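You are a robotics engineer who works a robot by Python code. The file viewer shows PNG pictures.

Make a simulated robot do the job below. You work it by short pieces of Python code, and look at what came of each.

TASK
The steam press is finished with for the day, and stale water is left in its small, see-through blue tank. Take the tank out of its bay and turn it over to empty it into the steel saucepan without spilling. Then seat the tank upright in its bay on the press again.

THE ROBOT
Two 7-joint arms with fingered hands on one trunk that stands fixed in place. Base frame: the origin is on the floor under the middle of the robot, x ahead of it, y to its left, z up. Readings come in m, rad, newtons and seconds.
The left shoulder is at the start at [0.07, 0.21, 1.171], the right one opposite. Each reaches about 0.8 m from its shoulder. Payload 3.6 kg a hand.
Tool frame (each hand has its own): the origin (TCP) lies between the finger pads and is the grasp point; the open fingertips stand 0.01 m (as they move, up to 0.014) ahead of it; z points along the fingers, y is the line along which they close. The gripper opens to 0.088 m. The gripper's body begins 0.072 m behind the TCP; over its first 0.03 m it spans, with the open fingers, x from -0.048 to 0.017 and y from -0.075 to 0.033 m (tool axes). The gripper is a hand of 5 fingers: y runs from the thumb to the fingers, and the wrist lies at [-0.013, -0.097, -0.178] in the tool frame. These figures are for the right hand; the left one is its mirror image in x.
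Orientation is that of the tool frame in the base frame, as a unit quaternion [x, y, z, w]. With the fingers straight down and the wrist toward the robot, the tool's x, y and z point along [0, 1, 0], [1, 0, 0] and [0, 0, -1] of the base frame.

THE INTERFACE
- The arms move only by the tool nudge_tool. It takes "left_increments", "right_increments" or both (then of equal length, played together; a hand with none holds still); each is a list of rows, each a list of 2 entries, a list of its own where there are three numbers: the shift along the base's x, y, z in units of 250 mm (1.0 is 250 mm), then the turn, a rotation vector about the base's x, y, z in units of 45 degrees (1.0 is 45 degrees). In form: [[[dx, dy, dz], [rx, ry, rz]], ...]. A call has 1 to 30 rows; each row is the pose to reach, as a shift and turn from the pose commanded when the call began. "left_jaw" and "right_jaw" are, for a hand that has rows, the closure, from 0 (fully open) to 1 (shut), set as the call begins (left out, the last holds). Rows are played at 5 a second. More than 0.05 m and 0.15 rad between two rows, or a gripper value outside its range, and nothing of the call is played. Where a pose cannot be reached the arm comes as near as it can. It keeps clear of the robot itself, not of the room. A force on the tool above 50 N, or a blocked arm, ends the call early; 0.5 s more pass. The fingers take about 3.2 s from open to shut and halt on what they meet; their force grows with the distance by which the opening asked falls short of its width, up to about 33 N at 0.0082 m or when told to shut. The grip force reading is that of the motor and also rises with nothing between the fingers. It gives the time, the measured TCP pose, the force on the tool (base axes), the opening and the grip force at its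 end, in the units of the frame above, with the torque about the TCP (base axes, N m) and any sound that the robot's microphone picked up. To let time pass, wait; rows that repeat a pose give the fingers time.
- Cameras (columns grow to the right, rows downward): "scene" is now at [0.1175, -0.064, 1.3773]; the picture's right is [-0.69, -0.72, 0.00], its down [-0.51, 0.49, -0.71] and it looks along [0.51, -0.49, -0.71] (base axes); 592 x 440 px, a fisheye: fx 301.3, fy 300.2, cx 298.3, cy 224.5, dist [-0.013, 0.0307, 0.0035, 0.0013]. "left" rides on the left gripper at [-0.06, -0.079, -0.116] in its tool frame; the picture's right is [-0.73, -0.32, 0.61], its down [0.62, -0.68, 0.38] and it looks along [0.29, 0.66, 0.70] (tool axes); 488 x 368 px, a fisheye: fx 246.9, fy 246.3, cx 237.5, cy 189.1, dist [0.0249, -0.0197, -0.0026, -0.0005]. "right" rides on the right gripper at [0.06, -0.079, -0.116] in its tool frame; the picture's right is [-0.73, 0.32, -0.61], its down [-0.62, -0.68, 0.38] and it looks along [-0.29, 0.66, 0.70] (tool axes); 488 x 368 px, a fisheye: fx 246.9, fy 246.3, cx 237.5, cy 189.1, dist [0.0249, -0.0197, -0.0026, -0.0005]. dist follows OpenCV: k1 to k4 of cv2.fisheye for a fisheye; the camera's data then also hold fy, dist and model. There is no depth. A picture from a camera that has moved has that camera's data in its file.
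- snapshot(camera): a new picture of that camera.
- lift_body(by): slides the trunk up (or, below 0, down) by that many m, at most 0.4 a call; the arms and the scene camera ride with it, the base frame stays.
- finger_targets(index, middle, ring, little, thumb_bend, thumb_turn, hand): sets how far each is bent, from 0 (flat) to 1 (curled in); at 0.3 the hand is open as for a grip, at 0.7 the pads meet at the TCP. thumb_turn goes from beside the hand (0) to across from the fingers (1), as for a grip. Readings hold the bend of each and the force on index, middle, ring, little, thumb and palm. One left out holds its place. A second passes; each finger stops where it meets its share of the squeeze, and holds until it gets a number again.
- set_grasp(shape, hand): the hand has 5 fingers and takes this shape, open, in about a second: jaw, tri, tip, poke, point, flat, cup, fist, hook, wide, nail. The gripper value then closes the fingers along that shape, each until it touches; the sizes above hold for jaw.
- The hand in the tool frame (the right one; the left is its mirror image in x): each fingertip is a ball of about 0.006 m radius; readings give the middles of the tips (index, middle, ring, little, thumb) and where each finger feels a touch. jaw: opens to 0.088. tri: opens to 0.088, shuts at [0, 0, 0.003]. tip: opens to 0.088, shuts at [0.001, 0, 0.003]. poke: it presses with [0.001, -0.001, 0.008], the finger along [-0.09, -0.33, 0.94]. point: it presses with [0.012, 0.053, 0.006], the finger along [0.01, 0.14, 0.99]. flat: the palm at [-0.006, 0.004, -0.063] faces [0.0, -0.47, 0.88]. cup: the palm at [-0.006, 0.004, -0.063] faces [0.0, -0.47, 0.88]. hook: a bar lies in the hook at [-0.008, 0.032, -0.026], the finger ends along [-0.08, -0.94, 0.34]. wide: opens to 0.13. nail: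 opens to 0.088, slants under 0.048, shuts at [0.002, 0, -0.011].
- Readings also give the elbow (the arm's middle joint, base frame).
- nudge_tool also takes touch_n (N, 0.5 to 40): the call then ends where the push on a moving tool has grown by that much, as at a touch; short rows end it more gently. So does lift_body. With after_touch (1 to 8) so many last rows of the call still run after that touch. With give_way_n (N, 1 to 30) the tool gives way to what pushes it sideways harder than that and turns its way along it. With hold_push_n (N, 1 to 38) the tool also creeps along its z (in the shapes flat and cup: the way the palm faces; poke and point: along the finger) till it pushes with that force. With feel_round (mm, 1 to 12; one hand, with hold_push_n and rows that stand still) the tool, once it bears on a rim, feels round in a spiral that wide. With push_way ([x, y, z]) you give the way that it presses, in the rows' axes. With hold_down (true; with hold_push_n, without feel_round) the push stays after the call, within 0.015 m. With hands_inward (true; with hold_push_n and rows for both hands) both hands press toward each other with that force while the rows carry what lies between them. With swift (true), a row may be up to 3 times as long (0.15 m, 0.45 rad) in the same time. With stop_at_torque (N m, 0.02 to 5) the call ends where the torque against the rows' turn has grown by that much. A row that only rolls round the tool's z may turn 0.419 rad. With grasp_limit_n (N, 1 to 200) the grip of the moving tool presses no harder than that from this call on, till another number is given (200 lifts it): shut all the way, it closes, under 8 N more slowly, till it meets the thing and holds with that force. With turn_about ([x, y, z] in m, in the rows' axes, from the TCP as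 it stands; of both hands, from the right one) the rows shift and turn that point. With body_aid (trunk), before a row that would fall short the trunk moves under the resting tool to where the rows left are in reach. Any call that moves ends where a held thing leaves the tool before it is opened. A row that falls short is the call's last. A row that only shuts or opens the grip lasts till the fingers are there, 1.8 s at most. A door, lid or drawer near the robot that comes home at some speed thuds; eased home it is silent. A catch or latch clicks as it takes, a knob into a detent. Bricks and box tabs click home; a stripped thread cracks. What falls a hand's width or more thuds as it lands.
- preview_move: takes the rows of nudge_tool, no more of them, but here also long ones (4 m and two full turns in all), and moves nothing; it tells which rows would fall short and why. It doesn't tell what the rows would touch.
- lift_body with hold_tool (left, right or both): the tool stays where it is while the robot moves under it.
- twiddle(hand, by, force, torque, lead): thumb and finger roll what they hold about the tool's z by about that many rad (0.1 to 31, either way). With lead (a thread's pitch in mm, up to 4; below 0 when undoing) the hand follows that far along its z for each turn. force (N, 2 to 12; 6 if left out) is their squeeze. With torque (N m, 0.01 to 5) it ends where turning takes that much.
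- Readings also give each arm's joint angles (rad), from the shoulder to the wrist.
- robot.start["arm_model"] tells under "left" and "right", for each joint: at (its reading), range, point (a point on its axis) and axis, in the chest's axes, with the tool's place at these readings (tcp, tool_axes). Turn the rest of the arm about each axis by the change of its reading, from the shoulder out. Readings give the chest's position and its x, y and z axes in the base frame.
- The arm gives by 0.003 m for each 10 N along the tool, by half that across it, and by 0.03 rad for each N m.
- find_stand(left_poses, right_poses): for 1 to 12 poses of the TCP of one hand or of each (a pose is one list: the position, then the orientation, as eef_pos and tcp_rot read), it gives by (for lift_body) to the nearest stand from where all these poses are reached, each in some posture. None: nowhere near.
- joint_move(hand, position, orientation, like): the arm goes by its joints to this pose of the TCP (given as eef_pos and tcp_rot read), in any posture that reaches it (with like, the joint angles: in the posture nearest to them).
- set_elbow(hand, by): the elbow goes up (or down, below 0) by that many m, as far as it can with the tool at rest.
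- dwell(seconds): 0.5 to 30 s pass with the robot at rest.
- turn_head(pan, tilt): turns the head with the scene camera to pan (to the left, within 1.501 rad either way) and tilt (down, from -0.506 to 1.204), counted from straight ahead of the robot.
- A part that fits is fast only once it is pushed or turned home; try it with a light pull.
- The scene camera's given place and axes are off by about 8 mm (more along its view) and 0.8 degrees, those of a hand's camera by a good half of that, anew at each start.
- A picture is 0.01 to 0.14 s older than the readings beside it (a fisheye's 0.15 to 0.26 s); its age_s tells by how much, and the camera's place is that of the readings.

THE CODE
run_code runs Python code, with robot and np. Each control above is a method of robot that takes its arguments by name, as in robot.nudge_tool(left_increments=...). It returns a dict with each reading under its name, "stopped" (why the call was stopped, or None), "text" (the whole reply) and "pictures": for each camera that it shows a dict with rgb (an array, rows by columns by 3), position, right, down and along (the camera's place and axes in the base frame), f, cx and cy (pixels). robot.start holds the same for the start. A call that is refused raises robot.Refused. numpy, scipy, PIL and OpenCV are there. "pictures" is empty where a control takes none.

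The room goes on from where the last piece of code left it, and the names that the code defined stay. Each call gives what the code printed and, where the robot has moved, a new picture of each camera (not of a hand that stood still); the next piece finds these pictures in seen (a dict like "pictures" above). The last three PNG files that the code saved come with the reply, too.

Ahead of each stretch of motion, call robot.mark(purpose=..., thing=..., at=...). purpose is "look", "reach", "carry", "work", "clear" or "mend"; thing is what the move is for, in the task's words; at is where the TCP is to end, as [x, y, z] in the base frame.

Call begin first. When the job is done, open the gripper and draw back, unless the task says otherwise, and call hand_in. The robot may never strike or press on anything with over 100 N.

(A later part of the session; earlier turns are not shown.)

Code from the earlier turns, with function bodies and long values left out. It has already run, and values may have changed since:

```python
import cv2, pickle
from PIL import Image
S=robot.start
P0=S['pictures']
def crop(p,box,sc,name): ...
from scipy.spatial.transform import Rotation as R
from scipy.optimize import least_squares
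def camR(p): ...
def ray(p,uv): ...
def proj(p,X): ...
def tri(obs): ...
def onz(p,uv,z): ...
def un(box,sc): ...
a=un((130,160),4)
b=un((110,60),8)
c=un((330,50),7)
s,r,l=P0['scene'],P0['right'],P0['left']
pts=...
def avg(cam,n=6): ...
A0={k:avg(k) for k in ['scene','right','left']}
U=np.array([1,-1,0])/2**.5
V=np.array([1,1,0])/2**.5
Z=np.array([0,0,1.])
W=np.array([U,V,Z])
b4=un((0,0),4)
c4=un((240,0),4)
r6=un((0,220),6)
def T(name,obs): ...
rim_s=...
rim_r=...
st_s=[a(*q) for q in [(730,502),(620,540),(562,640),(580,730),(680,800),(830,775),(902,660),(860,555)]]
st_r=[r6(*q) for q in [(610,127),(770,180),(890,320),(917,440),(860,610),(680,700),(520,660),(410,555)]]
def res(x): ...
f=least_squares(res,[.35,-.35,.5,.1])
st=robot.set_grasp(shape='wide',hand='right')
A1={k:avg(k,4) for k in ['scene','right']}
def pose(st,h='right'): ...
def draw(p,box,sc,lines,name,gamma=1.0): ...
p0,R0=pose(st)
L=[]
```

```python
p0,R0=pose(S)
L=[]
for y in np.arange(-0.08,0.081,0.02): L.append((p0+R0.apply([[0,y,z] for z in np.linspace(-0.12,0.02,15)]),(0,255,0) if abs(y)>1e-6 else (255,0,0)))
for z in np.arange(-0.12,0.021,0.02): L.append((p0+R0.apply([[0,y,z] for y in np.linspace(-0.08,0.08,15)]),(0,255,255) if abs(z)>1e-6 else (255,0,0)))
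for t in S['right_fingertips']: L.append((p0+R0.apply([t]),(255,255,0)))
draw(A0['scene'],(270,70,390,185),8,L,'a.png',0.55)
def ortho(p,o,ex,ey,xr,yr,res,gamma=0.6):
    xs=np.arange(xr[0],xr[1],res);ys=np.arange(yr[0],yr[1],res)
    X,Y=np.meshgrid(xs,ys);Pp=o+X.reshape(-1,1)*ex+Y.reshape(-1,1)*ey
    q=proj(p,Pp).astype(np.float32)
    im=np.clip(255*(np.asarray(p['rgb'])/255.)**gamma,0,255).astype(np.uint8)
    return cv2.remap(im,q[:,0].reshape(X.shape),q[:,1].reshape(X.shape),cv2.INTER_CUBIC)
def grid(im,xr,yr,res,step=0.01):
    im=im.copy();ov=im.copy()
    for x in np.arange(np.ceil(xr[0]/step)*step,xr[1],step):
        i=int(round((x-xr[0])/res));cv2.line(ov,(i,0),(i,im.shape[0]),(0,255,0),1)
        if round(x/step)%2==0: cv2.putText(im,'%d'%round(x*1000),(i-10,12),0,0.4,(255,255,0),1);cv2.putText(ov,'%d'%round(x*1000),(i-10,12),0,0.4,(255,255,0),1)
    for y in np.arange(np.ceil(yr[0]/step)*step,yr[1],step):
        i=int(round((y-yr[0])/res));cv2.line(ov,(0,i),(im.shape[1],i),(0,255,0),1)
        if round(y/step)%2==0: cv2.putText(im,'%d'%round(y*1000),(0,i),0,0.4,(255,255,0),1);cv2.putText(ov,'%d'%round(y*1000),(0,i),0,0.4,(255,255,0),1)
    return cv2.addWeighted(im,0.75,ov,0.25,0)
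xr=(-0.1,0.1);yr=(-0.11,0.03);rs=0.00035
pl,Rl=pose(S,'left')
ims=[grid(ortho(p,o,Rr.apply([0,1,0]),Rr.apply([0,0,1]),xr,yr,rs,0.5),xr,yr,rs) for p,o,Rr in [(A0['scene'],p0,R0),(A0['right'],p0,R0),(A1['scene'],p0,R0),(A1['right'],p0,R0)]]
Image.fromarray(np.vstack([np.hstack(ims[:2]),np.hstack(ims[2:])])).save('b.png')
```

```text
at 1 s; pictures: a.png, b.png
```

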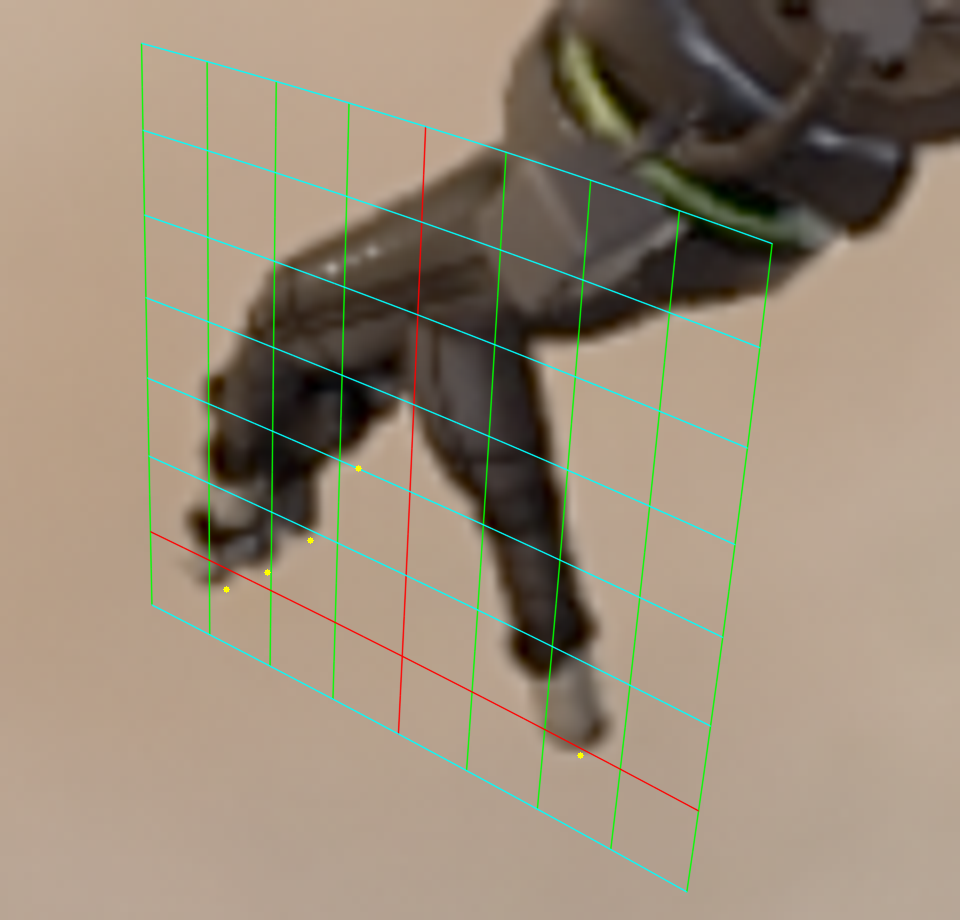

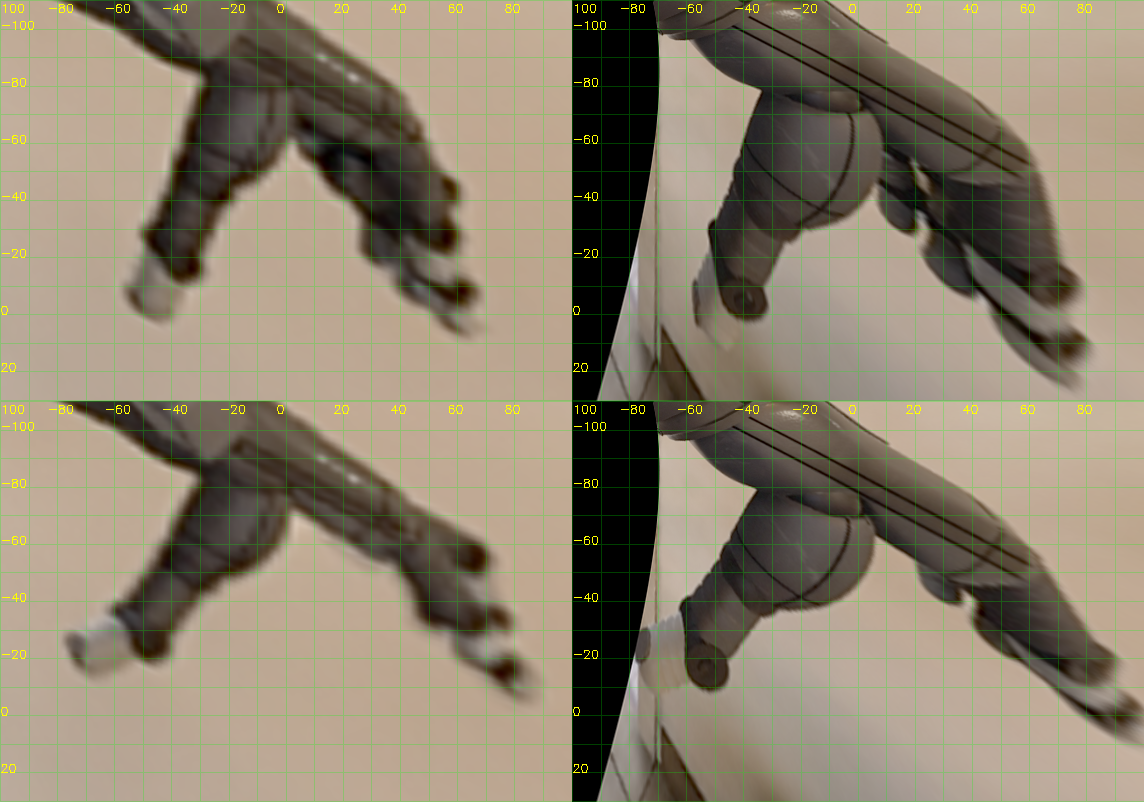

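```python
draw(A0['scene'],(85,105,235,255),7,[],'a.png',0.7)
draw(A0['right'],(125,0,245,160),7,[],'b.png',0.6)
draw(A0['left'],(280,20,440,170),7,[],'c.png',0.6)
```

```text
at 1 s; pictures: a.png, b.png, c.png
```

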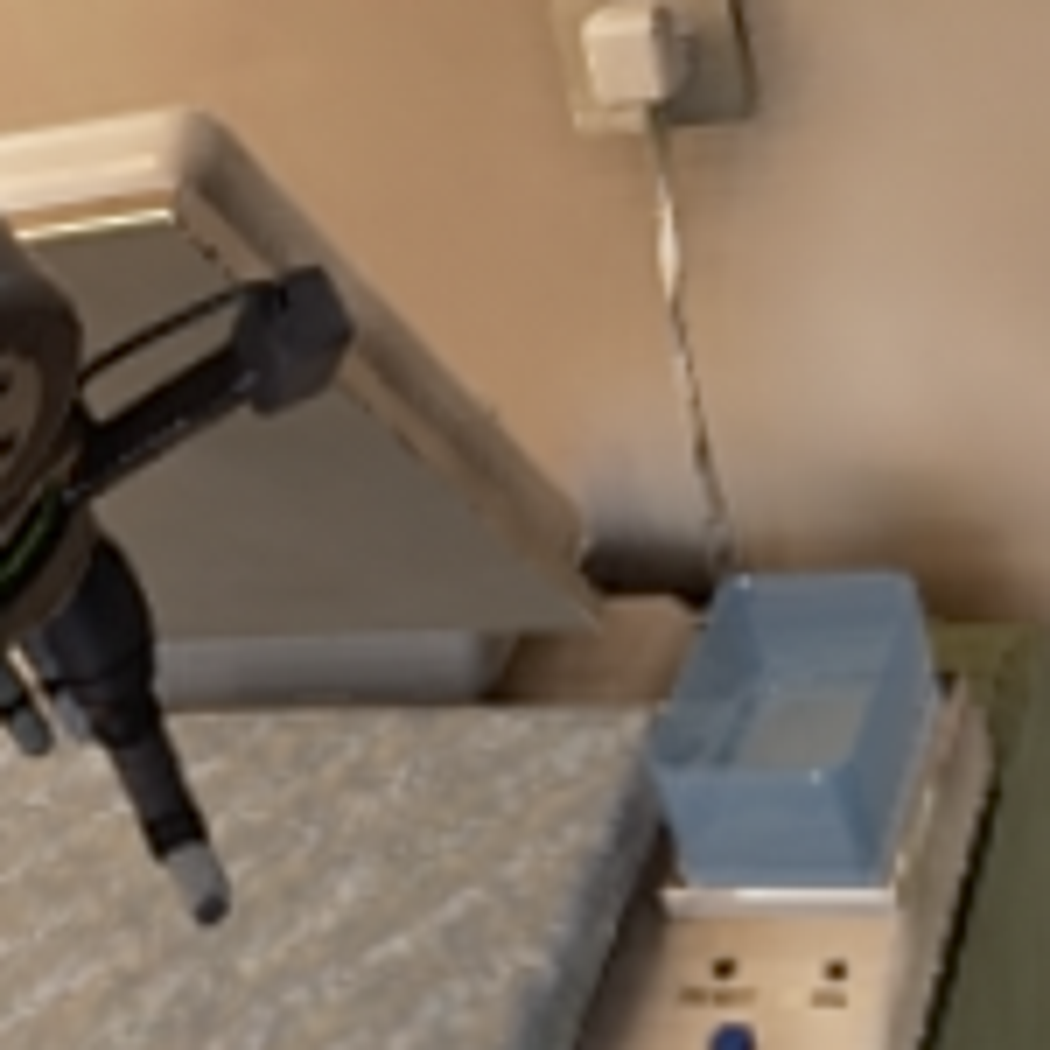

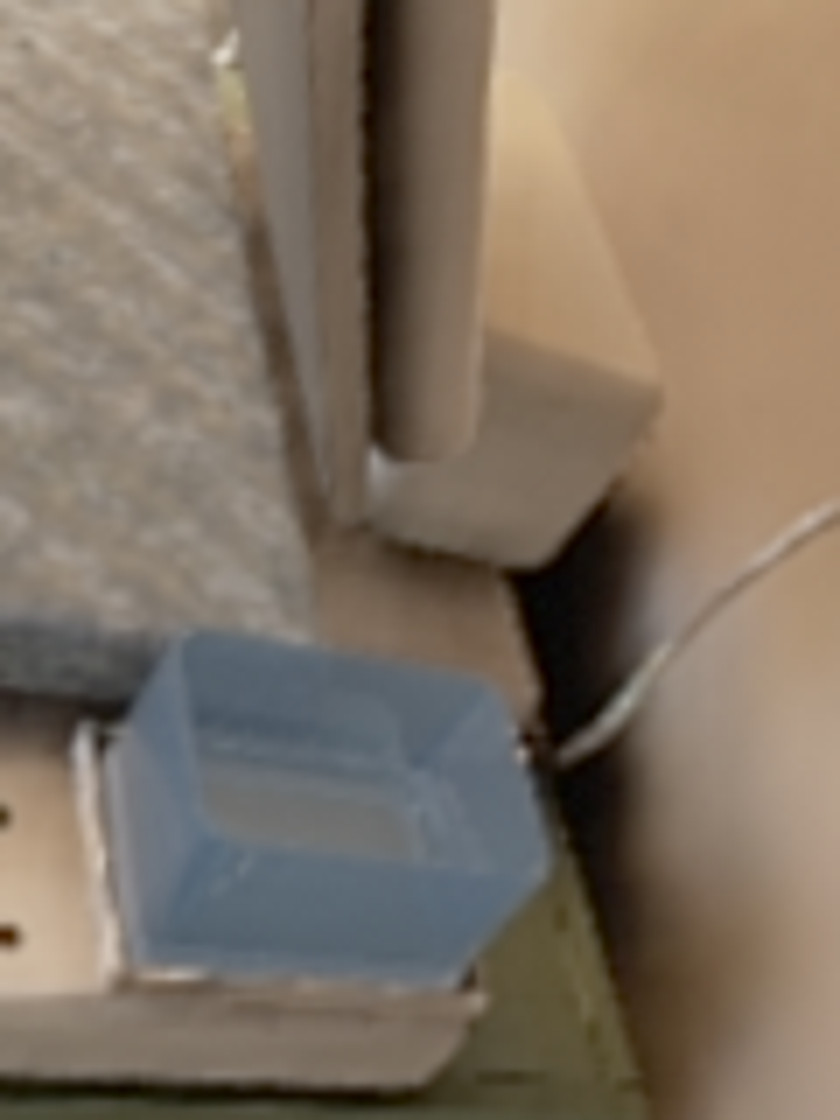

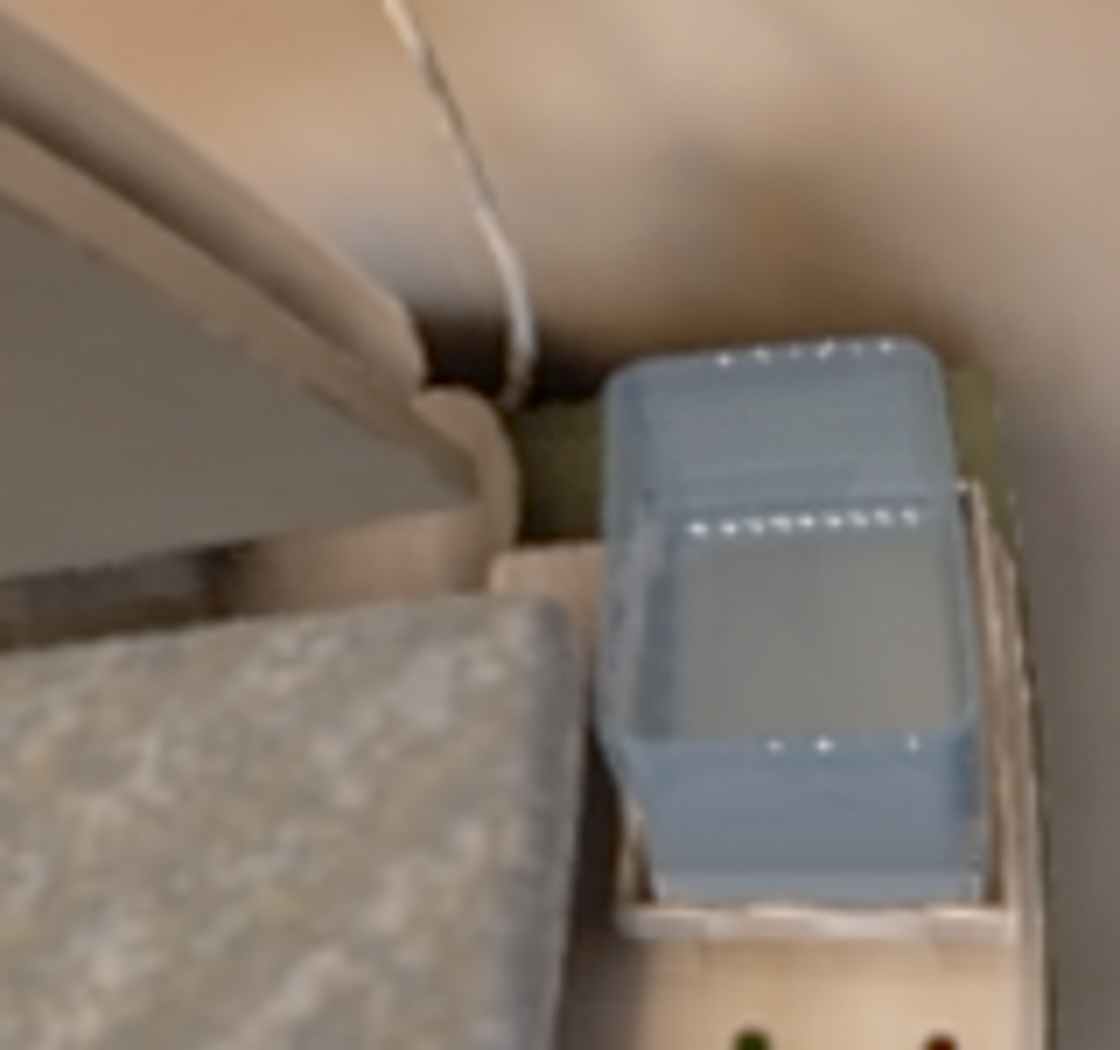

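```python
a7=un((85,105),7);b7=un((125,0),7);c7=un((280,20),7);b11=un((125,75),11);c11=un((350,60),11)
views={'s':('scene',A0['scene']),'r':('right',A0['right']),'l':('left',A0['left'])}
PT={k:{'s':u,'r':v,'l':w} for k,(u,v,w) in pts.items() if k in('ready','on')}
PT['steam']={'s':a(238,377),'r':b4(428,480),'l':c4(617,769)}
PT['cabFR']={'s':a(291,683),'r':b4(80,633),'l':c4(678,1282)}
PT['cabBR']={'s':a7(1040,625),'r':b4(868,636),'l':c7(985,368)}
PT['lid0']={'s':a7(600,632),'r':b7(333,527),'l':c7(475,500)}
PT['pan']={'s':a(708,690),'r':r6(530,385)}
PT['foot']={'s':a(577,945),'r':r6(325,258),'l':c4(760,1195)}
PT['bayFL']={'s':a7(662,892),'r':b11(128,318),'l':c11(205,995)}
PT['bayFR']={'s':a7(891,893),'r':b11(175,722),'l':c11(822,992)}
PT['bayBR']={'s':a7(962,676),'r':b11(762,742),'l':c11(763,320)}
RIM={'s':[a7(*q) for q in [(780,572),(850,571),(890,571),(715,603),(690,655),(665,715)]],
     'r':[b11(*q) for q in [(340,163),(420,177),(520,195),(620,215),(720,236),(795,290),(830,390),(855,475)]],
     'l':[c11(*q) for q in [(260,126),(370,113),(480,100),(600,89),(183,230),(178,400),(172,580),(712,180),(728,290),(197,148),(690,103)]]}
RIMMID={'s':[a7(*q) for q in [(700,770),(760,772),(815,773),(865,722),(890,660)]],
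     'r':[b11(*q) for q in [(287,240),(300,330),(315,420),(420,505),(560,525),(700,540),(780,545)]],
     'l':[c11(*q) for q in [(300,733),(447,731),(525,730),(665,727),(752,600),(742,480)]]}
KNOWN=[('s',pose(S)[0]+pose(S)[1].apply(S['right_fingertips'][4]),un((270,70),8)(573,722),2.0),
       ('s',pose(st)[0]+pose(st)[1].apply(st['right_fingertips'][4]),un((270,70),8)(670,700),2.0),
       ('s',pl+Rl.apply(S['left_fingertips'][4]),a7(208,900),2.0)]
def corr(p,e):
    q=dict(p);Rc=camR(p);Rn=Rc@R.from_rotvec(e[3:]).as_matrix()
    q['position']=np.array(p['position'])+Rc@e[:3];q['right'],q['down'],q['along']=Rn.T;return q
def sdr(xy,hx,hy,rr):
    q=np.abs(xy)-[hx-rr,hy-rr];return np.linalg.norm(np.maximum(q,0))+min(max(q),0)-rr
def Wy(yaw): return np.array([[np.cos(yaw),np.sin(yaw),0],[-np.sin(yaw),np.cos(yaw),0],[0,0,1]])
def BA():
    names=list(PT)
    x0=np.r_[np.zeros(18),-np.pi/4,0.733,-0.281,0.876,0.055,0.041,0.008,0,np.concatenate([tri([(views[v][1],q) for v,q in PT[n].items()])[0] for n in names])]
    def unpack(x):
        E={'scene':x[:6],'right':x[6:12],'left':x[12:18]}
        return E,{v:corr(p,E[c]) for v,(c,p) in views.items()},dict(zip(names,x[26:].reshape(-1,3)))
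    def res(x):
        E,C,X=unpack(x);e=[]
        e+=list(E['scene']/[.004,.004,.007,.008,.008,.008])
        for h in('right','left'): e+=list(E[h]/[.0025,.0025,.004,.005,.005,.005])
        for n in names:
            for v,q in PT[n].items(): e+=list((proj(C[v],X[n])[0]-q)/(0.25 if n in('ready','on','steam') else 0.6))
        for v,Xk,q,sg in KNOWN: e+=list((proj(C[v],Xk)[0]-q)/sg)
        Wm=Wy(x[18]);Wt=Wy(x[18]+x[25]);Y={n:Wm@X[n] for n in X}
        for D,off in((RIM,0),(RIMMID,-0.0015)):
            for v,qs in D.items():
                sg=0.6*np.linalg.norm(C[v]['position']-x[19:22])/C[v]['f']
                for q in qs: e.append((sdr((Wt@(onz(C[v],q,x[21])-x[19:22]))[:2],x[22],x[23],x[24])-off)/sg)
        e+=[x[25]/0.015,(x[24]-0.008)/0.004]
        for n,m,ax in[('ready','on',(0,2)),('bayFL','bayFR',(0,2)),('bayFR','bayBR',(1,2)),('cabFR','cabBR',(1,2))]:
            for i in ax: e.append((Y[n][i]-Y[m][i])/(0.002 if n=='cabFR' else 0.0004))
        e.append(X['foot'][2]/0.015)
        return np.array(e)
    f=least_squares(res,x0,x_scale=0.01);x=f.x;E,C,X=unpack(x);Wm=Wy(x[18])
    sd=np.sqrt(np.diag(np.linalg.inv(f.jac.T@f.jac)))
    print('rms',np.std(f.fun),'yaw',np.degrees(x[18]),np.degrees(x[25]),'tank',Wm@x[19:22],'size',2*x[22:24],x[24],'sd',sd[18:26]);print(E)
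    for n in names: print(n,Wm@X[n])
    return x,E,C,X,Wm
x,E,C,X,Wm=BA()
def onp(p,uv,ax,val):
    o,d=ray(p,uv);o=Wm@o;d=Wm@d;return o+d*(val-o[ax])/d[ax]
vl=(Wm@X['lid0'])[1]
print('lid',[onp(C['s'],a7(*q),1,vl) for q in[(175,218),(205,115),(582,520)]],[onp(C['r'],b7(*q),1,vl) for q in[(310,0),(497,0),(475,440),(365,522)]],onp(C['l'],c7(0,180),1,vl))
for z in(0.84,0.845,0.85,0.855,0.86): print(z,'board back edge',onp(C['s'],a7(560,708),2,z),onp(C['r'],b7(308,580),2,z),onp(C['l'],c7(450,598),2,z),'right edge',onp(C['r'],b7(60,625),2,z),onp(C['l'],c7(530,720),2,z),onp(C['l'],c7(585,720),2,z-.02),onp(C['r'],b7(50,693),2,z-0.02))
def res(x):
    return [np.linalg.norm(onz(p,q,x[2])[:2]-x[:2])-x[3] for p,uu in((C['s'],rim_s),(C['r'],rim_r)) for q in uu]+[np.linalg.norm(onz(C['l'],c4(*q),x[2])[:2]-x[:2])-x[3] for q in[(950,1075),(957,1115),(975,1160),(958,1010),(980,970)]]
f=least_squares(res,[.35,-.35,.5,.1]);print('pan',f.x,Wm@f.x[:3],np.std(f.fun));PAN=f.x
print('handle end',onz(C['r'],r6(35,535),PAN[2]+.02))
```

```text
rms 0.5476710382903277 yaw -44.85533635364428 -0.2439452146662642 tank [0.7161 0.3164 0.8771] size [0.1192 0.0838] 0.009151460385484773 sd [0.005  0.0043 0.0021 0.0037 0.0006 0.0005 0.0018 0.0074]
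{'scene': array([0.0011, 0.0046, 0.0051, 0.0002, 0.0008, 0.0073]), 'right': array([-0.0015, -0.0009, -0.0015, -0.0007, -0.0005,  0.0035]), 'left': array([ 0.0001, -0.0016, -0.0017, -0.0084,  0.0015, -0.0016])}
ready [0.6216 0.3316 0.8115]
on [0.6214 0.2869 0.8114]
steam [0.5822 0.317  0.8143]
cabFR [0.4002 0.2584 0.7638]
cabBR [0.8807 0.2588 0.7646]
lid0 [0.7012 0.3786 0.9101]
pan [0.5364 0.0199 0.482 ]
foot [ 0.4313  0.1562 -0.0102]
bayFL [0.6516 0.3643 0.8194]
bayFR [0.6516 0.2688 0.8193]
bayBR [0.7799 0.2688 0.8194]
lid [array([0.555 , 0.3786, 1.1681]), array([0.5819, 0.3786, 1.1844]), array([0.7131, 0.3786, 0.9521])] [array([0.6107, 0.3786, 1.0686]), array([0.6511, 0.3786, 1.0853]), array([0.7247, 0.3786, 0.9547]), array([0.7092, 0.3786, 0.914 ])] [0.6095 0.3786 1.0761]
0.84 board back edge [0.7368 0.4322 0.84  ] [0.7341 0.4301 0.84  ] [0.736 0.41  0.84 ] right edge [0.6383 0.3885 0.84  ] [0.6945 0.3854 0.84  ] [0.7084 0.3769 0.82  ] [0.6408 0.3772 0.82  ]
0.845 board back edge [0.7311 0.4284 0.845 ] [0.7307 0.4245 0.845 ] [0.7317 0.408  0.845 ] right edge [0.6362 0.3834 0.845 ] [0.6908 0.3838 0.845 ] [0.7047 0.3755 0.825 ] [0.6388 0.3726 0.825 ]
0.85 board back edge [0.7254 0.4247 0.85  ] [0.7274 0.4189 0.85  ] [0.7273 0.406  0.85  ] right edge [0.6341 0.3784 0.85  ] [0.6871 0.3822 0.85  ] [0.7009 0.3741 0.83  ] [0.6368 0.3679 0.83  ]
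0.855 board back edge [0.7196 0.421  0.855 ] [0.7241 0.4133 0.855 ] [0.723  0.4041 0.855 ] right edge [0.632  0.3733 0.855 ] [0.6833 0.3806 0.855 ] [0.6972 0.3727 0.835 ] [0.6347 0.3632 0.835 ]
0.86 board back edge [0.7139 0.4172 0.86  ] [0.7208 0.4077 0.86  ] [0.7187 0.4021 0.86  ] right edge [0.6299 0.3683 0.86  ] [0.6796 0.379  0.86  ] [0.6935 0.3713 0.84  ] [0.6327 0.3585 0.84  ]
pan [ 0.3945 -0.3685  0.5464  0.0865] [0.5396 0.0171 0.5464] 0.0020856945480432387
handle end [ 0.1969 -0.2185  0.5664]
at 1 s; pictures: none, as the robot has not moved
```

```python
U,V,Z=Wm
AM=S['arm_model']
def fk(q,ch,h='right'):
    m=AM[h];Rc=np.eye(3);t=np.zeros(3);P=[];Ax=[]
    for i in range(7):
        p=np.array(m['point'][i]);ax=np.array(m['axis'][i]);ax=ax/np.linalg.norm(ax)
        P.append(Rc@p+t);Ax.append(Rc@ax)
        Ri=cv2.Rodrigues(ax*(q[i]-m['at'][i]))[0]
        t=t+Rc@(p-Ri@p);Rc=Rc@Ri
    CA=np.array(S['chest axes']).T
    return ch+CA@(Rc@np.array(m['tcp'])+t),CA@Rc@np.array(m['tool_axes']).T,ch+np.array(P)@CA.T,np.array(Ax)@CA.T
CH=np.array(S['chest position']);q0=np.array(st['right_joint angles'])
print(fk(q0,CH)[:3])
RG=np.array(AM['right']['range'])
def ik(p,Rm,q,ch,n=60,k=0.15):
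    q=q.copy()
    for it in range(n):
        pp,RR,P,Ax=fk(q,ch)
        e=np.r_[p-pp,0.3*R.from_matrix(Rm@RR.T).as_rotvec()]
        J=np.vstack([np.cross(Ax,pp-P).T,0.3*Ax.T])
        Ji=J.T@np.linalg.inv(J@J.T+1e-4*np.eye(6))
        g=np.exp(-(q-RG[:,0])/0.2)-np.exp(-(RG[:,1]-q)/0.2)
        dq=Ji@e+(np.eye(7)-Ji@J)@g*(k if it<n-6 else 0)
        dq*=min(1,0.3/max(np.abs(dq).max(),1e-9))
        q=np.clip(q+dq,RG[:,0],RG[:,1])
    return q,np.linalg.norm(e)
def Rgrasp(phi,roll=0):
    phi=np.radians(phi);z=U*np.cos(phi)-Z*np.sin(phi);y=V;x=np.cross(y,z)
    return np.array([x,y,z]).T@R.from_rotvec([np.radians(roll),0,0]).as_matrix()
def interp(pa,Ra,pb,Rb,n):
    rv=R.from_matrix(Rb@Ra.T).as_rotvec()
    return [(pa+(pb-pa)*s,R.from_rotvec(rv*s).as_matrix()@Ra) for s in np.linspace(0,1,n+1)[1:]]
def follow(path,q,ch,n=12):
    out=[]
    for p,Rm in path:
        q,e=ik(p,Rm,q,ch,n);out.append((q,e))
    return out
TK=x[19:22].copy()
pg=Wm.T@np.array([0.710,0.3164,0.861])
pc,Rc_=pose(st);Rc_=Rc_.as_matrix()
for dz in(0,-0.15):
  for phi in(90,75,60):
    o=follow(interp(pc,Rc_,pg,Rgrasp(phi),10),q0,CH+[0,0,dz]);q=o[-1][0]
    print(dz,phi,q,round(o[-1][1],4),'elbow',Wm@fk(q,CH+[0,0,dz])[2][3])
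def rows_for(path,pc,Rc):
    return [[list(map(float,(p-pc)/0.25)),list(map(float,R.from_matrix(Rm@Rc.T).as_rotvec()/(np.pi/4)))] for p,Rm in path]
print(robot.preview_move(right_increments=rows_for(interp(pc,Rc_,pg,Rgrasp(75),12),pc,Rc_))['text'])
```

```text
(array([ 0.4112, -0.398 ,  1.1132]), array([[ 0.0004,  1.    , -0.002 ],
       [ 1.    , -0.0004, -0.0002],
       [-0.0002, -0.002 , -1.    ]]), array([[ 0.0706, -0.1428,  1.1719],
       [ 0.0706, -0.2107,  1.172 ],
       [ 0.0542, -0.2993,  1.1909],
       [ 0.0433, -0.5092,  1.2435],
       [ 0.1374, -0.4948,  1.2653],
       [ 0.3146, -0.4105,  1.2912],
       [ 0.3477, -0.4105,  1.2473]]))
0 90 [ 1.3031  0.312  -1.0433  0.1813 -1.451   1.049  -3.002 ] 0.3565 elbow [0.4558 0.0572 1.1068]
0 75 [ 1.3097  0.3521 -1.2936  0.3311 -1.4014  0.8103 -3.002 ] 0.371 elbow [0.46   0.0483 1.1028]
0 60 [ 1.5313  0.5439 -2.1085  0.9403 -1.5531  0.3155 -3.002 ] 0.1582 elbow [ 0.4902 -0.0032  1.1462]
-0.15 90 [-1.1519  2.5656  1.664   0.3451 -0.9363  1.3515 -3.002 ] 0.4416 elbow [ 0.4755 -0.0257  1.1354]
-0.15 75 [-1.1519  2.4616  1.481   0.886  -1.1206  0.9582 -3.002 ] 0.3645 elbow [ 0.4859 -0.0542  1.1239]
-0.15 60 [-1.1519  2.477   1.0899  1.1242 -1.3902  0.579  -3.002 ] 0.2256 elbow [ 0.4884 -0.0496  1.1143]
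right hand would fall short: row 8, 9, 10, 11, 12 (row 8: joint 7 at its end (1 is at the shoulder); short by 0.023 m and 0.052 rad; another posture of the arm reaches the last pose; with body_aid the robot looks for a place from which the rows are in reach)
right fingertips at the last pose, as now bent (base frame): [[0.771, -0.219, 0.872], [0.78, -0.23, 0.875], [0.789, -0.239, 0.882], [0.791, -0.251, 0.901], [0.674, -0.324, 0.875]]
at 1 s; pictures: scene
```

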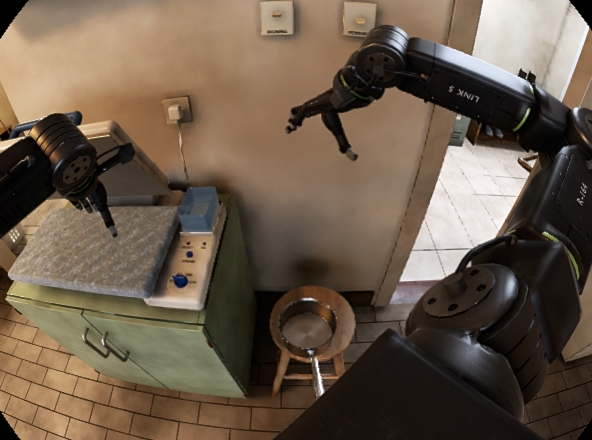

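```python
import time
rng=np.random.default_rng(0)
def marg(q): return np.min(np.minimum(q-RG[:,0],RG[:,1]-q))
for dz in(0,-0.17):
  for phi in(80,65):
    sols=[]
    for i in range(25):
        q,e=ik(pg,Rgrasp(phi),rng.uniform(RG[:,0],RG[:,1]),CH+[0,0,dz],80)
        if e<1e-3 and not any(np.abs(q-s_).max()<0.6 for s_ in sols): sols.append(q)
    for q in sols: print(dz,phi,q.round(2),round(marg(q),2),'elbow',(Wm@fk(q,CH+[0,0,dz])[2][3]).round(3))
```

```text
0 65 [ 0.97  0.42 -0.63  0.86 -2.28  0.88  2.3 ] 0.53 elbow [ 0.454 -0.001  1.03 ]
0 65 [ 1.48  0.54 -1.99  0.85  1.83 -0.41 -0.66] 0.58 elbow [ 0.489 -0.003  1.134]
0 65 [ 1.48 -0.22  1.99  0.85  2.15  0.82  1.14] 0.18 elbow [0.384 0.144 1.132]
0 65 [ 1.55  0.51 -2.19  0.85 -1.08  0.34  2.4 ] 0.38 elbow [0.487 0.006 1.149]
0 65 [ 1.19  0.56 -1.28  0.85 -1.86  0.66  2.47] 0.53 elbow [ 0.48  -0.016  1.078]
-0.17 80 [ 1.48  0.46 -1.03  0.6  -1.72  1.19  2.33] 0.22 elbow [0.482 0.02  0.991]
-0.17 80 [ 1.72 -0.07  1.87  0.6   1.86  1.24  1.68] 0.18 elbow [0.419 0.112 1.04 ]
-0.17 80 [ 1.47  0.46 -1.    0.6   1.4  -1.2  -0.81] 0.21 elbow [0.482 0.021 0.99 ]
-0.17 80 [ 1.75  0.48 -1.98  0.6  -0.85  0.95  2.25] 0.47 elbow [0.482 0.016 1.042]
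-0.17 80 [ 1.71  0.49 -1.82  0.6   2.13 -0.98 -0.86] 0.43 elbow [0.483 0.014 1.033]
-0.17 65 [ 1.64  0.66 -1.61  1.02 -1.6   0.84  2.59] 0.41 elbow [ 0.499 -0.033  1.018]
-0.17 65 [ 1.76  0.64 -1.88  1.02  1.73 -0.73 -0.56] 0.68 elbow [ 0.496 -0.031  1.043]
-0.17 65 [ 1.4   0.62 -1.1   1.02  1.2  -1.04 -0.6 ] 0.37 elbow [ 0.496 -0.024  0.969]
-0.17 65 [ 1.32  0.58 -0.92  1.02 -2.05  1.11  2.51] 0.3 elbow [ 0.492 -0.017  0.953]
-0.17 65 [ 1.91 -0.24  2.22  1.02  1.71  0.91  1.27] 0.16 elbow [0.371 0.142 1.087]
at 1 s; pictures: none, as the robot has not moved
```

```python
HL,HW,HT=0.059,0.0418,0.067
corn=np.array([[sx*HL,sy*HW,z] for sx in(-1,1) for sy in(-1,1) for z in(0,-HT)])@Wm   # from the rim's middle, base axes
HS=np.array([[0.005,0.048,0.003,.009],[-0.023,0.048,0,.009],[-0.037,0.047,-0.016,.009],[-0.038,0.04,-0.04,.012],[0.008,0.045,-0.03,.012],[-0.037,0.02,-0.062,.014],[0.008,0.03,-0.06,.014],
 [-0.035,-0.02,-0.09,.017],[0.0,-0.02,-0.085,.02],[0,-0.05,0,.009],[0,-0.043,-0.025,.011],[0,-0.028,-0.055,.016],[-0.013,-0.055,-0.122,.04],[-0.013,-0.097,-0.178,.055],[0.06,-0.079,-0.116,.025]])
def sm(t): t=np.clip(t,0,1);return t*t*(3-2*t)
def pourpose(th,psi,al,pg,Rg,gap=0.022):
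    th,psi,al=np.radians([th,psi,al])
    d=U*np.cos(al)+V*np.sin(al);Rz=R.from_rotvec(Z*psi).as_matrix()
    Q=Rz@R.from_rotvec(np.cross(Z,d)*th).as_matrix();dw=Rz@d
    lip=U*HL+V*0.030
    w=sm((np.degrees(th)-100)/60)
    ref=lip*(1-0.55*w)
    o=np.r_[PAN[:2],0]-dw*0.012*(1-w)-Q@ref
    Rt=Q@Rg;pt=Q@(pg-TK)
    low=(corn@Q.T)[:,2].min()
    hs=pt+HS[:,:3]@Rt.T;low=min(low,(hs[:,2]-HS[:,3]).min()-0.005)
    o[2]=PAN[2]+gap-low
    return o+pt,Rt,o+Q@(U*HL+V*HW)
qB=np.array([1.6,0.55,-1.7,0.9,1.7,-0.8,-0.6])
t0=time.time()
for phi in(70,):
  Rg=Rgrasp(phi)
  for dz in(-0.17,-0.27,-0.37):
    ch=CH+[0,0,dz]
    for psi in(-90,-60,-30,0,30):
        al=35
        p1,R1,_=pourpose(0,psi,al,pg,Rg)
        q=follow(interp(pg+[0,0,dz+0.17],Rg,p1,R1,8),qB,ch)[-1][0]
        s_=''
        for th in range(0,181,15):
            p,Rm,lp=pourpose(th,psi,al,pg,Rg);q,e=ik(p,Rm,q,ch,20)
            if th in(0,60,90,120,135,150,165,180): s_+=' %d:%s'%(th,'%.2f'%marg(q) if e<2e-3 else 'X%d'%(1+np.argmin(np.minimum(q-RG[:,0],RG[:,1]-q))))
            if th==150: qq=q.copy();ll=lp
        print(phi,dz,psi,s_,qq.round(2),(Wm@fk(qq,ch)[2][3]).round(2),(Wm@fk(qq,ch)[2][5]).round(2),ll[2].round(3))
print(time.time()-t0)
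```

```text
70 -0.17 -90  0:0.00 60:0.54 90:X5 120:0.00 135:X6 150:X6 165:X5 180:X5 [ 0.03  0.77 -0.08  0.88  2.85 -1.41  0.26] [ 0.37 -0.23  0.78] [ 0.62 -0.17  0.63] 0.677
70 -0.17 -60  0:X6 60:0.62 90:0.19 120:X6 135:X6 150:X6 165:X6 180:X5 [ 0.65  0.77 -0.76  0.14  2.81 -1.41  0.24] [ 0.45 -0.13  0.83] [ 0.69 -0.18  0.66] 0.677
70 -0.17 -30  0:0.13 60:0.40 90:X6 120:X6 135:X5 150:X5 165:X5 180:X6 [ 0.98  0.73 -1.68  0.05  2.86 -1.41 -0.17] [ 0.47 -0.09  0.86] [ 0.74 -0.11  0.75] 0.677
70 -0.17 0  0:0.24 60:0.10 90:X6 120:X6 135:X6 150:X5 165:X5 180:X5 [ 1.3   0.6  -2.29  0.36  2.8  -1.34 -0.58] [ 0.49 -0.03  0.91] [0.74 0.06 0.79] 0.677
70 -0.17 30  0:0.50 60:0.01 90:X3 120:X6 135:X6 150:X3 165:X3 180:X3 [ 1.37  0.22 -2.57  0.33  2.33 -1.4  -1.06] [0.44 0.07 0.92] [0.65 0.24 0.8 ] 0.677
70 -0.27 -90  0:X3 60:0.40 90:0.19 120:X5 135:0.00 150:X6 165:X6 180:0.03 [-0.18  0.75  0.31  1.36  2.74 -1.41  0.58] [ 0.34 -0.26  0.68] [ 0.61 -0.17  0.63] 0.677
70 -0.27 -60  0:X3 60:0.43 90:0.20 120:X6 135:X6 150:X5 165:X5 180:X5 [ 0.58  0.92 -0.58  0.4   2.86 -1.41  0.47] [ 0.46 -0.17  0.75] [ 0.72 -0.19  0.62] 0.677
70 -0.27 -30  0:X4 60:0.17 90:X6 120:X5 135:X5 150:X5 165:X6 180:X5 [ 1.09  1.   -1.49  0.39  2.86 -1.39  0.21] [ 0.49 -0.15  0.82] [ 0.77 -0.15  0.72] 0.677
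70 -0.27 0  0:0.01 60:X6 90:X3 120:X6 135:X6 150:X5 165:X5 180:X5 [ 1.42  0.56 -2.29  0.12  2.86 -1.41 -0.49] [ 0.49 -0.02  0.84] [0.77 0.05 0.8 ] 0.677
70 -0.27 30  0:0.32 60:X6 90:X3 120:X3 135:X3 150:X3 165:X3 180:X3 [ 1.63  0.22 -2.57  0.41  2.41 -1.4  -1.02] [0.45 0.08 0.9 ] [0.66 0.27 0.84] 0.677
70 -0.37 -90  0:X3 60:0.24 90:0.51 120:X3 135:X3 150:X3 165:X1 180:X1 [ 2.95  2.39 -2.57  1.62  2.67 -1.32  0.89] [ 0.34 -0.27  0.59] [ 0.62 -0.17  0.64] 0.677
70 -0.37 -60  0:X3 60:0.14 90:0.10 120:X5 135:X5 150:X5 165:X5 180:X6 [ 0.29  0.99 -0.08  1.12  2.86 -1.41  0.83] [ 0.43 -0.23  0.65] [ 0.7  -0.12  0.62] 0.677
70 -0.37 -30  0:X4 60:X6 90:X6 120:X5 135:X5 150:X5 165:X5 180:X5 [ 1.19  1.09 -1.31  0.39  2.86 -1.41  0.52] [ 0.49 -0.17  0.75] [ 0.78 -0.18  0.69] 0.677
70 -0.37 0  0:X4 60:X6 90:X3 120:X6 135:X5 150:X5 165:X5 180:X5 [ 1.66  0.76 -2.17  0.19  2.86 -1.41 -0.05] [ 0.51 -0.07  0.81] [ 0.8  -0.04  0.81] 0.677
70 -0.37 30  0:0.25 60:X6 90:X3 120:X3 135:X4 150:X4 165:X4 180:X3 [ 1.75  0.05 -2.56  0.03  2.28 -1.41 -1.28] [0.42 0.12 0.83] [0.64 0.3  0.9 ] 0.677
1.1506919860839844
at 1 s; pictures: none, as the robot has not moved
```

```python
AX=np.array([0,0.604,0.797])
def pour2(th,be,al,pg,Rg,gap=0.022):
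    _,Rt,_=pourpose(th,0,al,pg,Rg);aa=Wm@Rt@AX
    psi=be-np.degrees(np.arctan2(aa[1],aa[0]))
    return pourpose(th,psi,al,pg,Rg,gap)+(psi,)
for phi in(72,):
  Rg=Rgrasp(phi)
  for dz in(-0.17,-0.24,-0.32):
    ch=CH+[0,0,dz]
    for be in(30,50,70,90):
        al=35
        p1,R1,_,_=pour2(0,be,al,pg,Rg)
        q=follow(interp(pg+[0,0,dz+0.17],Rg,p1,R1,8),qB,ch)[-1][0]
        s_='';qs=[]
        for th in range(0,181,15):
            p,Rm,lp,psi=pour2(th,be,al,pg,Rg);q,e=ik(p,Rm,q,ch,30);qs.append(q)
            if th in(0,60,90,120,135,150,165,180): s_+=' %d:%s'%(th,'%.2f'%marg(q) if e<2e-3 else 'X%d'%(1+np.argmin(np.minimum(q-RG[:,0],RG[:,1]-q))))
            if th==150: qq=q.copy();ll=lp
        print(phi,dz,be,s_,'\n     ',qs[0].round(2),qs[6].round(2),qq.round(2),(Wm@fk(qq,ch)[2][3]).round(2),(Wm@fk(qq,ch)[2][5]).round(2),ll[2].round(3))
for th in range(0,181,15):
    p,Rm,lp,psi=pour2(th,60,35,pg,Rg);print(th,round(psi),Wm@p,'lip',Wm@lp,'wrist',Wm@(p+Rm@[-0.013,-0.097,-0.178]),Wm@Rm@AX)
```

```text
72 -0.17 30  0:0.15 60:0.14 90:0.40 120:0.53 135:0.53 150:0.58 165:0.52 180:0.31 
      [ 1.03  1.33 -1.92  2.37  0.   -1.2   1.36] [-0.57  0.55  0.19  2.1   0.02 -0.66  2.6 ] [-0.55  0.18  0.28  1.8   0.34  0.66  2.32] [ 0.15 -0.24  0.73] [ 0.39 -0.1   0.63] 0.681
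72 -0.17 50  0:0.16 60:0.45 90:X7 120:X7 135:X7 150:X6 165:X6 180:0.10 
      [ 0.98  1.54 -1.93  2.36 -0.13 -0.76  1.11] [-0.01  1.52 -0.94  1.94 -0.88 -0.47  3.  ] [ 0.23  1.31 -1.33  1.27 -1.98 -1.41  3.  ] [ 0.42 -0.28  0.9 ] [ 0.54 -0.22  0.64] 0.681
72 -0.17 70  0:0.26 60:0.50 90:0.68 120:0.41 135:0.19 150:0.10 165:0.08 180:X6 
      [ 1.12  1.7  -2.04  2.25  0.02 -0.29  0.66] [ 0.33  1.51 -1.24  1.83  1.31  0.27  1.83] [-0.23  1.18 -0.69  1.45  0.88  1.31  2.49] [ 0.39 -0.3   0.87] [ 0.5  -0.17  0.63] 0.681
72 -0.17 90  0:0.44 60:0.57 90:0.24 120:0.23 135:0.06 150:X6 165:X6 180:X6 
      [ 1.17  1.74 -2.02  2.07  2.14 -0.23 -1.71] [-0.32  1.3  -0.3   1.63  2.62 -0.52  0.18] [-0.18  0.58  0.3   1.17  2.69 -1.41  0.35] [ 0.31 -0.24  0.75] [ 0.57 -0.17  0.63] 0.681
72 -0.24 30  0:X4 60:0.26 90:X3 120:X7 135:X6 150:X6 165:X6 180:X6 
      [ 1.27  1.45 -1.96  2.51  0.21 -1.25  1.22] [ 1.91  1.66 -2.57  2.31 -0.26 -0.96  3.  ] [ 0.64  1.27 -1.95  1.18 -1.91 -1.41  3.  ] [ 0.44 -0.26  0.83] [ 0.55 -0.24  0.56] 0.681
72 -0.24 50  0:X4 60:0.33 90:X3 120:X3 135:X2 150:X2 165:X2 180:X2 
      [ 1.23  1.72 -1.95  2.51  0.22 -0.78  0.81] [ 2.12  1.97 -2.57  2.2   0.14 -0.39  2.97] [ 2.43  2.57 -2.57  1.97  0.37  0.62  2.61] [ 0.22 -0.33  0.73] [ 0.48 -0.19  0.69] 0.681
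72 -0.24 70  0:0.10 60:0.39 90:0.50 120:0.45 135:0.18 150:X6 165:X6 180:0.06 
      [ 1.29  1.9  -1.96  2.41  0.8  -0.39 -0.08] [ 0.98  1.69 -1.74  2.01  1.21  0.13  1.99] [ 0.48  1.49 -1.55  1.72  1.19  1.41  2.34] [ 0.43 -0.3   0.88] [ 0.5  -0.17  0.63] 0.681
72 -0.24 90  0:0.30 60:0.46 90:X5 120:X5 135:0.22 150:0.09 165:0.04 180:0.00 
      [ 1.31  1.92 -1.91  2.22  1.89 -0.48 -1.4 ] [ 1.54  1.63 -2.2   1.81  2.86 -0.45  0.08] [-0.26  0.54  0.48  1.46  2.6  -1.32  0.58] [ 0.29 -0.25  0.68] [ 0.57 -0.17  0.63] 0.681
72 -0.32 30  0:X4 60:0.21 90:X3 120:X2 135:X2 150:X2 165:X3 180:X6 
      [ 1.57  1.59 -1.9   2.51  0.56 -1.34  1.02] [ 2.31  2.1  -2.57  2.47  0.25 -0.98  2.99] [ 2.55  2.57 -2.57  2.36  0.61  0.19  2.05] [ 0.24 -0.31  0.63] [ 0.44 -0.11  0.71] 0.681
72 -0.32 50  0:X4 60:0.26 90:0.17 120:X3 135:X3 150:X3 165:X6 180:X6 
      [ 1.51  1.91 -1.84  2.51  0.73 -0.91  0.44] [ 1.88  1.98 -2.26  2.34  0.56 -0.5   2.72] [ 2.1   2.19 -2.57  2.18  1.16  0.76  2.08] [ 0.29 -0.38  0.75] [ 0.46 -0.15  0.66] 0.681
72 -0.32 70  0:X4 60:0.32 90:0.36 120:0.01 135:0.03 150:X2 165:X2 180:X2 
      [ 1.5   2.06 -1.8   2.51  1.3  -0.67 -0.42] [ 1.32  1.86 -1.79  2.16  1.87 -0.18  1.39] [ 2.58  2.57 -2.55  1.95  2.8  -0.74  0.45] [ 0.25 -0.31  0.63] [ 0.51 -0.17  0.64] 0.681
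72 -0.32 90  0:0.20 60:0.40 90:0.31 120:X3 135:X3 150:X3 165:X2 180:X1 
      [ 1.49  2.06 -1.75  2.32  1.9  -0.78 -1.25] [ 1.35  1.77 -1.77  1.95  2.56 -0.54  0.56] [ 2.8   2.52 -2.57  1.7   2.65 -1.15  0.73] [ 0.29 -0.28  0.62] [ 0.57 -0.18  0.63] 0.681
0 -8 [ 0.4604 -0.0093  0.6193] lip [0.5305 0.0233 0.6354] wrist [ 0.4049 -0.0996  0.7926] [ 0.3261  0.5649 -0.758 ]
15 -22 [0.4547 0.0101 0.6376] lip [0.532  0.0252 0.6331] wrist [ 0.4258 -0.0533  0.8284] [ 0.2429  0.4208 -0.874 ]
30 -50 [0.4645 0.0502 0.6511] lip [0.5361 0.028  0.6265] wrist [ 0.4583 -0.0051  0.8465] [ 0.1831  0.3172 -0.9305]
45 -88 [0.5054 0.0831 0.659 ] lip [0.5429 0.0286 0.6158] wrist [0.497  0.0032 0.8456] [ 0.1917  0.332  -0.9236]
60 -112 [0.5385 0.0796 0.6608] lip [0.5471 0.0276 0.6019] wrist [ 0.508  -0.0348  0.8259] [ 0.2604  0.451  -0.8537]
75 236 [0.5516 0.0631 0.6562] lip [0.5491 0.0275 0.5858] wrist [ 0.4989 -0.0818  0.7886] [ 0.344   0.5959 -0.7257]
90 230 [0.5547 0.0439 0.6457] lip [0.5503 0.0282 0.5684] wrist [ 0.4849 -0.1239  0.7362] [ 0.4182  0.7243 -0.5482]
105 227 [0.5534 0.0245 0.6472] lip [0.551  0.0293 0.5684] wrist [ 0.4725 -0.1569  0.6898] [ 0.4714  0.8165 -0.3333]
120 226 [0.5496 0.0076 0.6471] lip [0.5505 0.0324 0.5721] wrist [ 0.4641 -0.1765  0.6388] [ 0.4977  0.8621 -0.0957]
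135 226 [ 0.5462 -0.0023  0.6869] lip [0.55   0.0409 0.6209] wrist [ 0.4625 -0.1779  0.6284] [0.4945 0.8565 0.1484]
150 227 [ 0.5445 -0.007   0.7332] lip [0.5491 0.0518 0.6807] wrist [ 0.4684 -0.1635  0.6284] [0.462  0.8002 0.3823]
165 231 [ 0.5452 -0.0125  0.7724] lip [0.547  0.058  0.7368] wrist [ 0.481  -0.1407  0.6284] [0.4036 0.6991 0.5903]
180 238 [ 0.5489 -0.017   0.8017] lip [0.542  0.06   0.7856] wrist [ 0.4985 -0.1101  0.6284] [0.3261 0.5649 0.758 ]
at 1 s; pictures: none, as the robot has not moved
```

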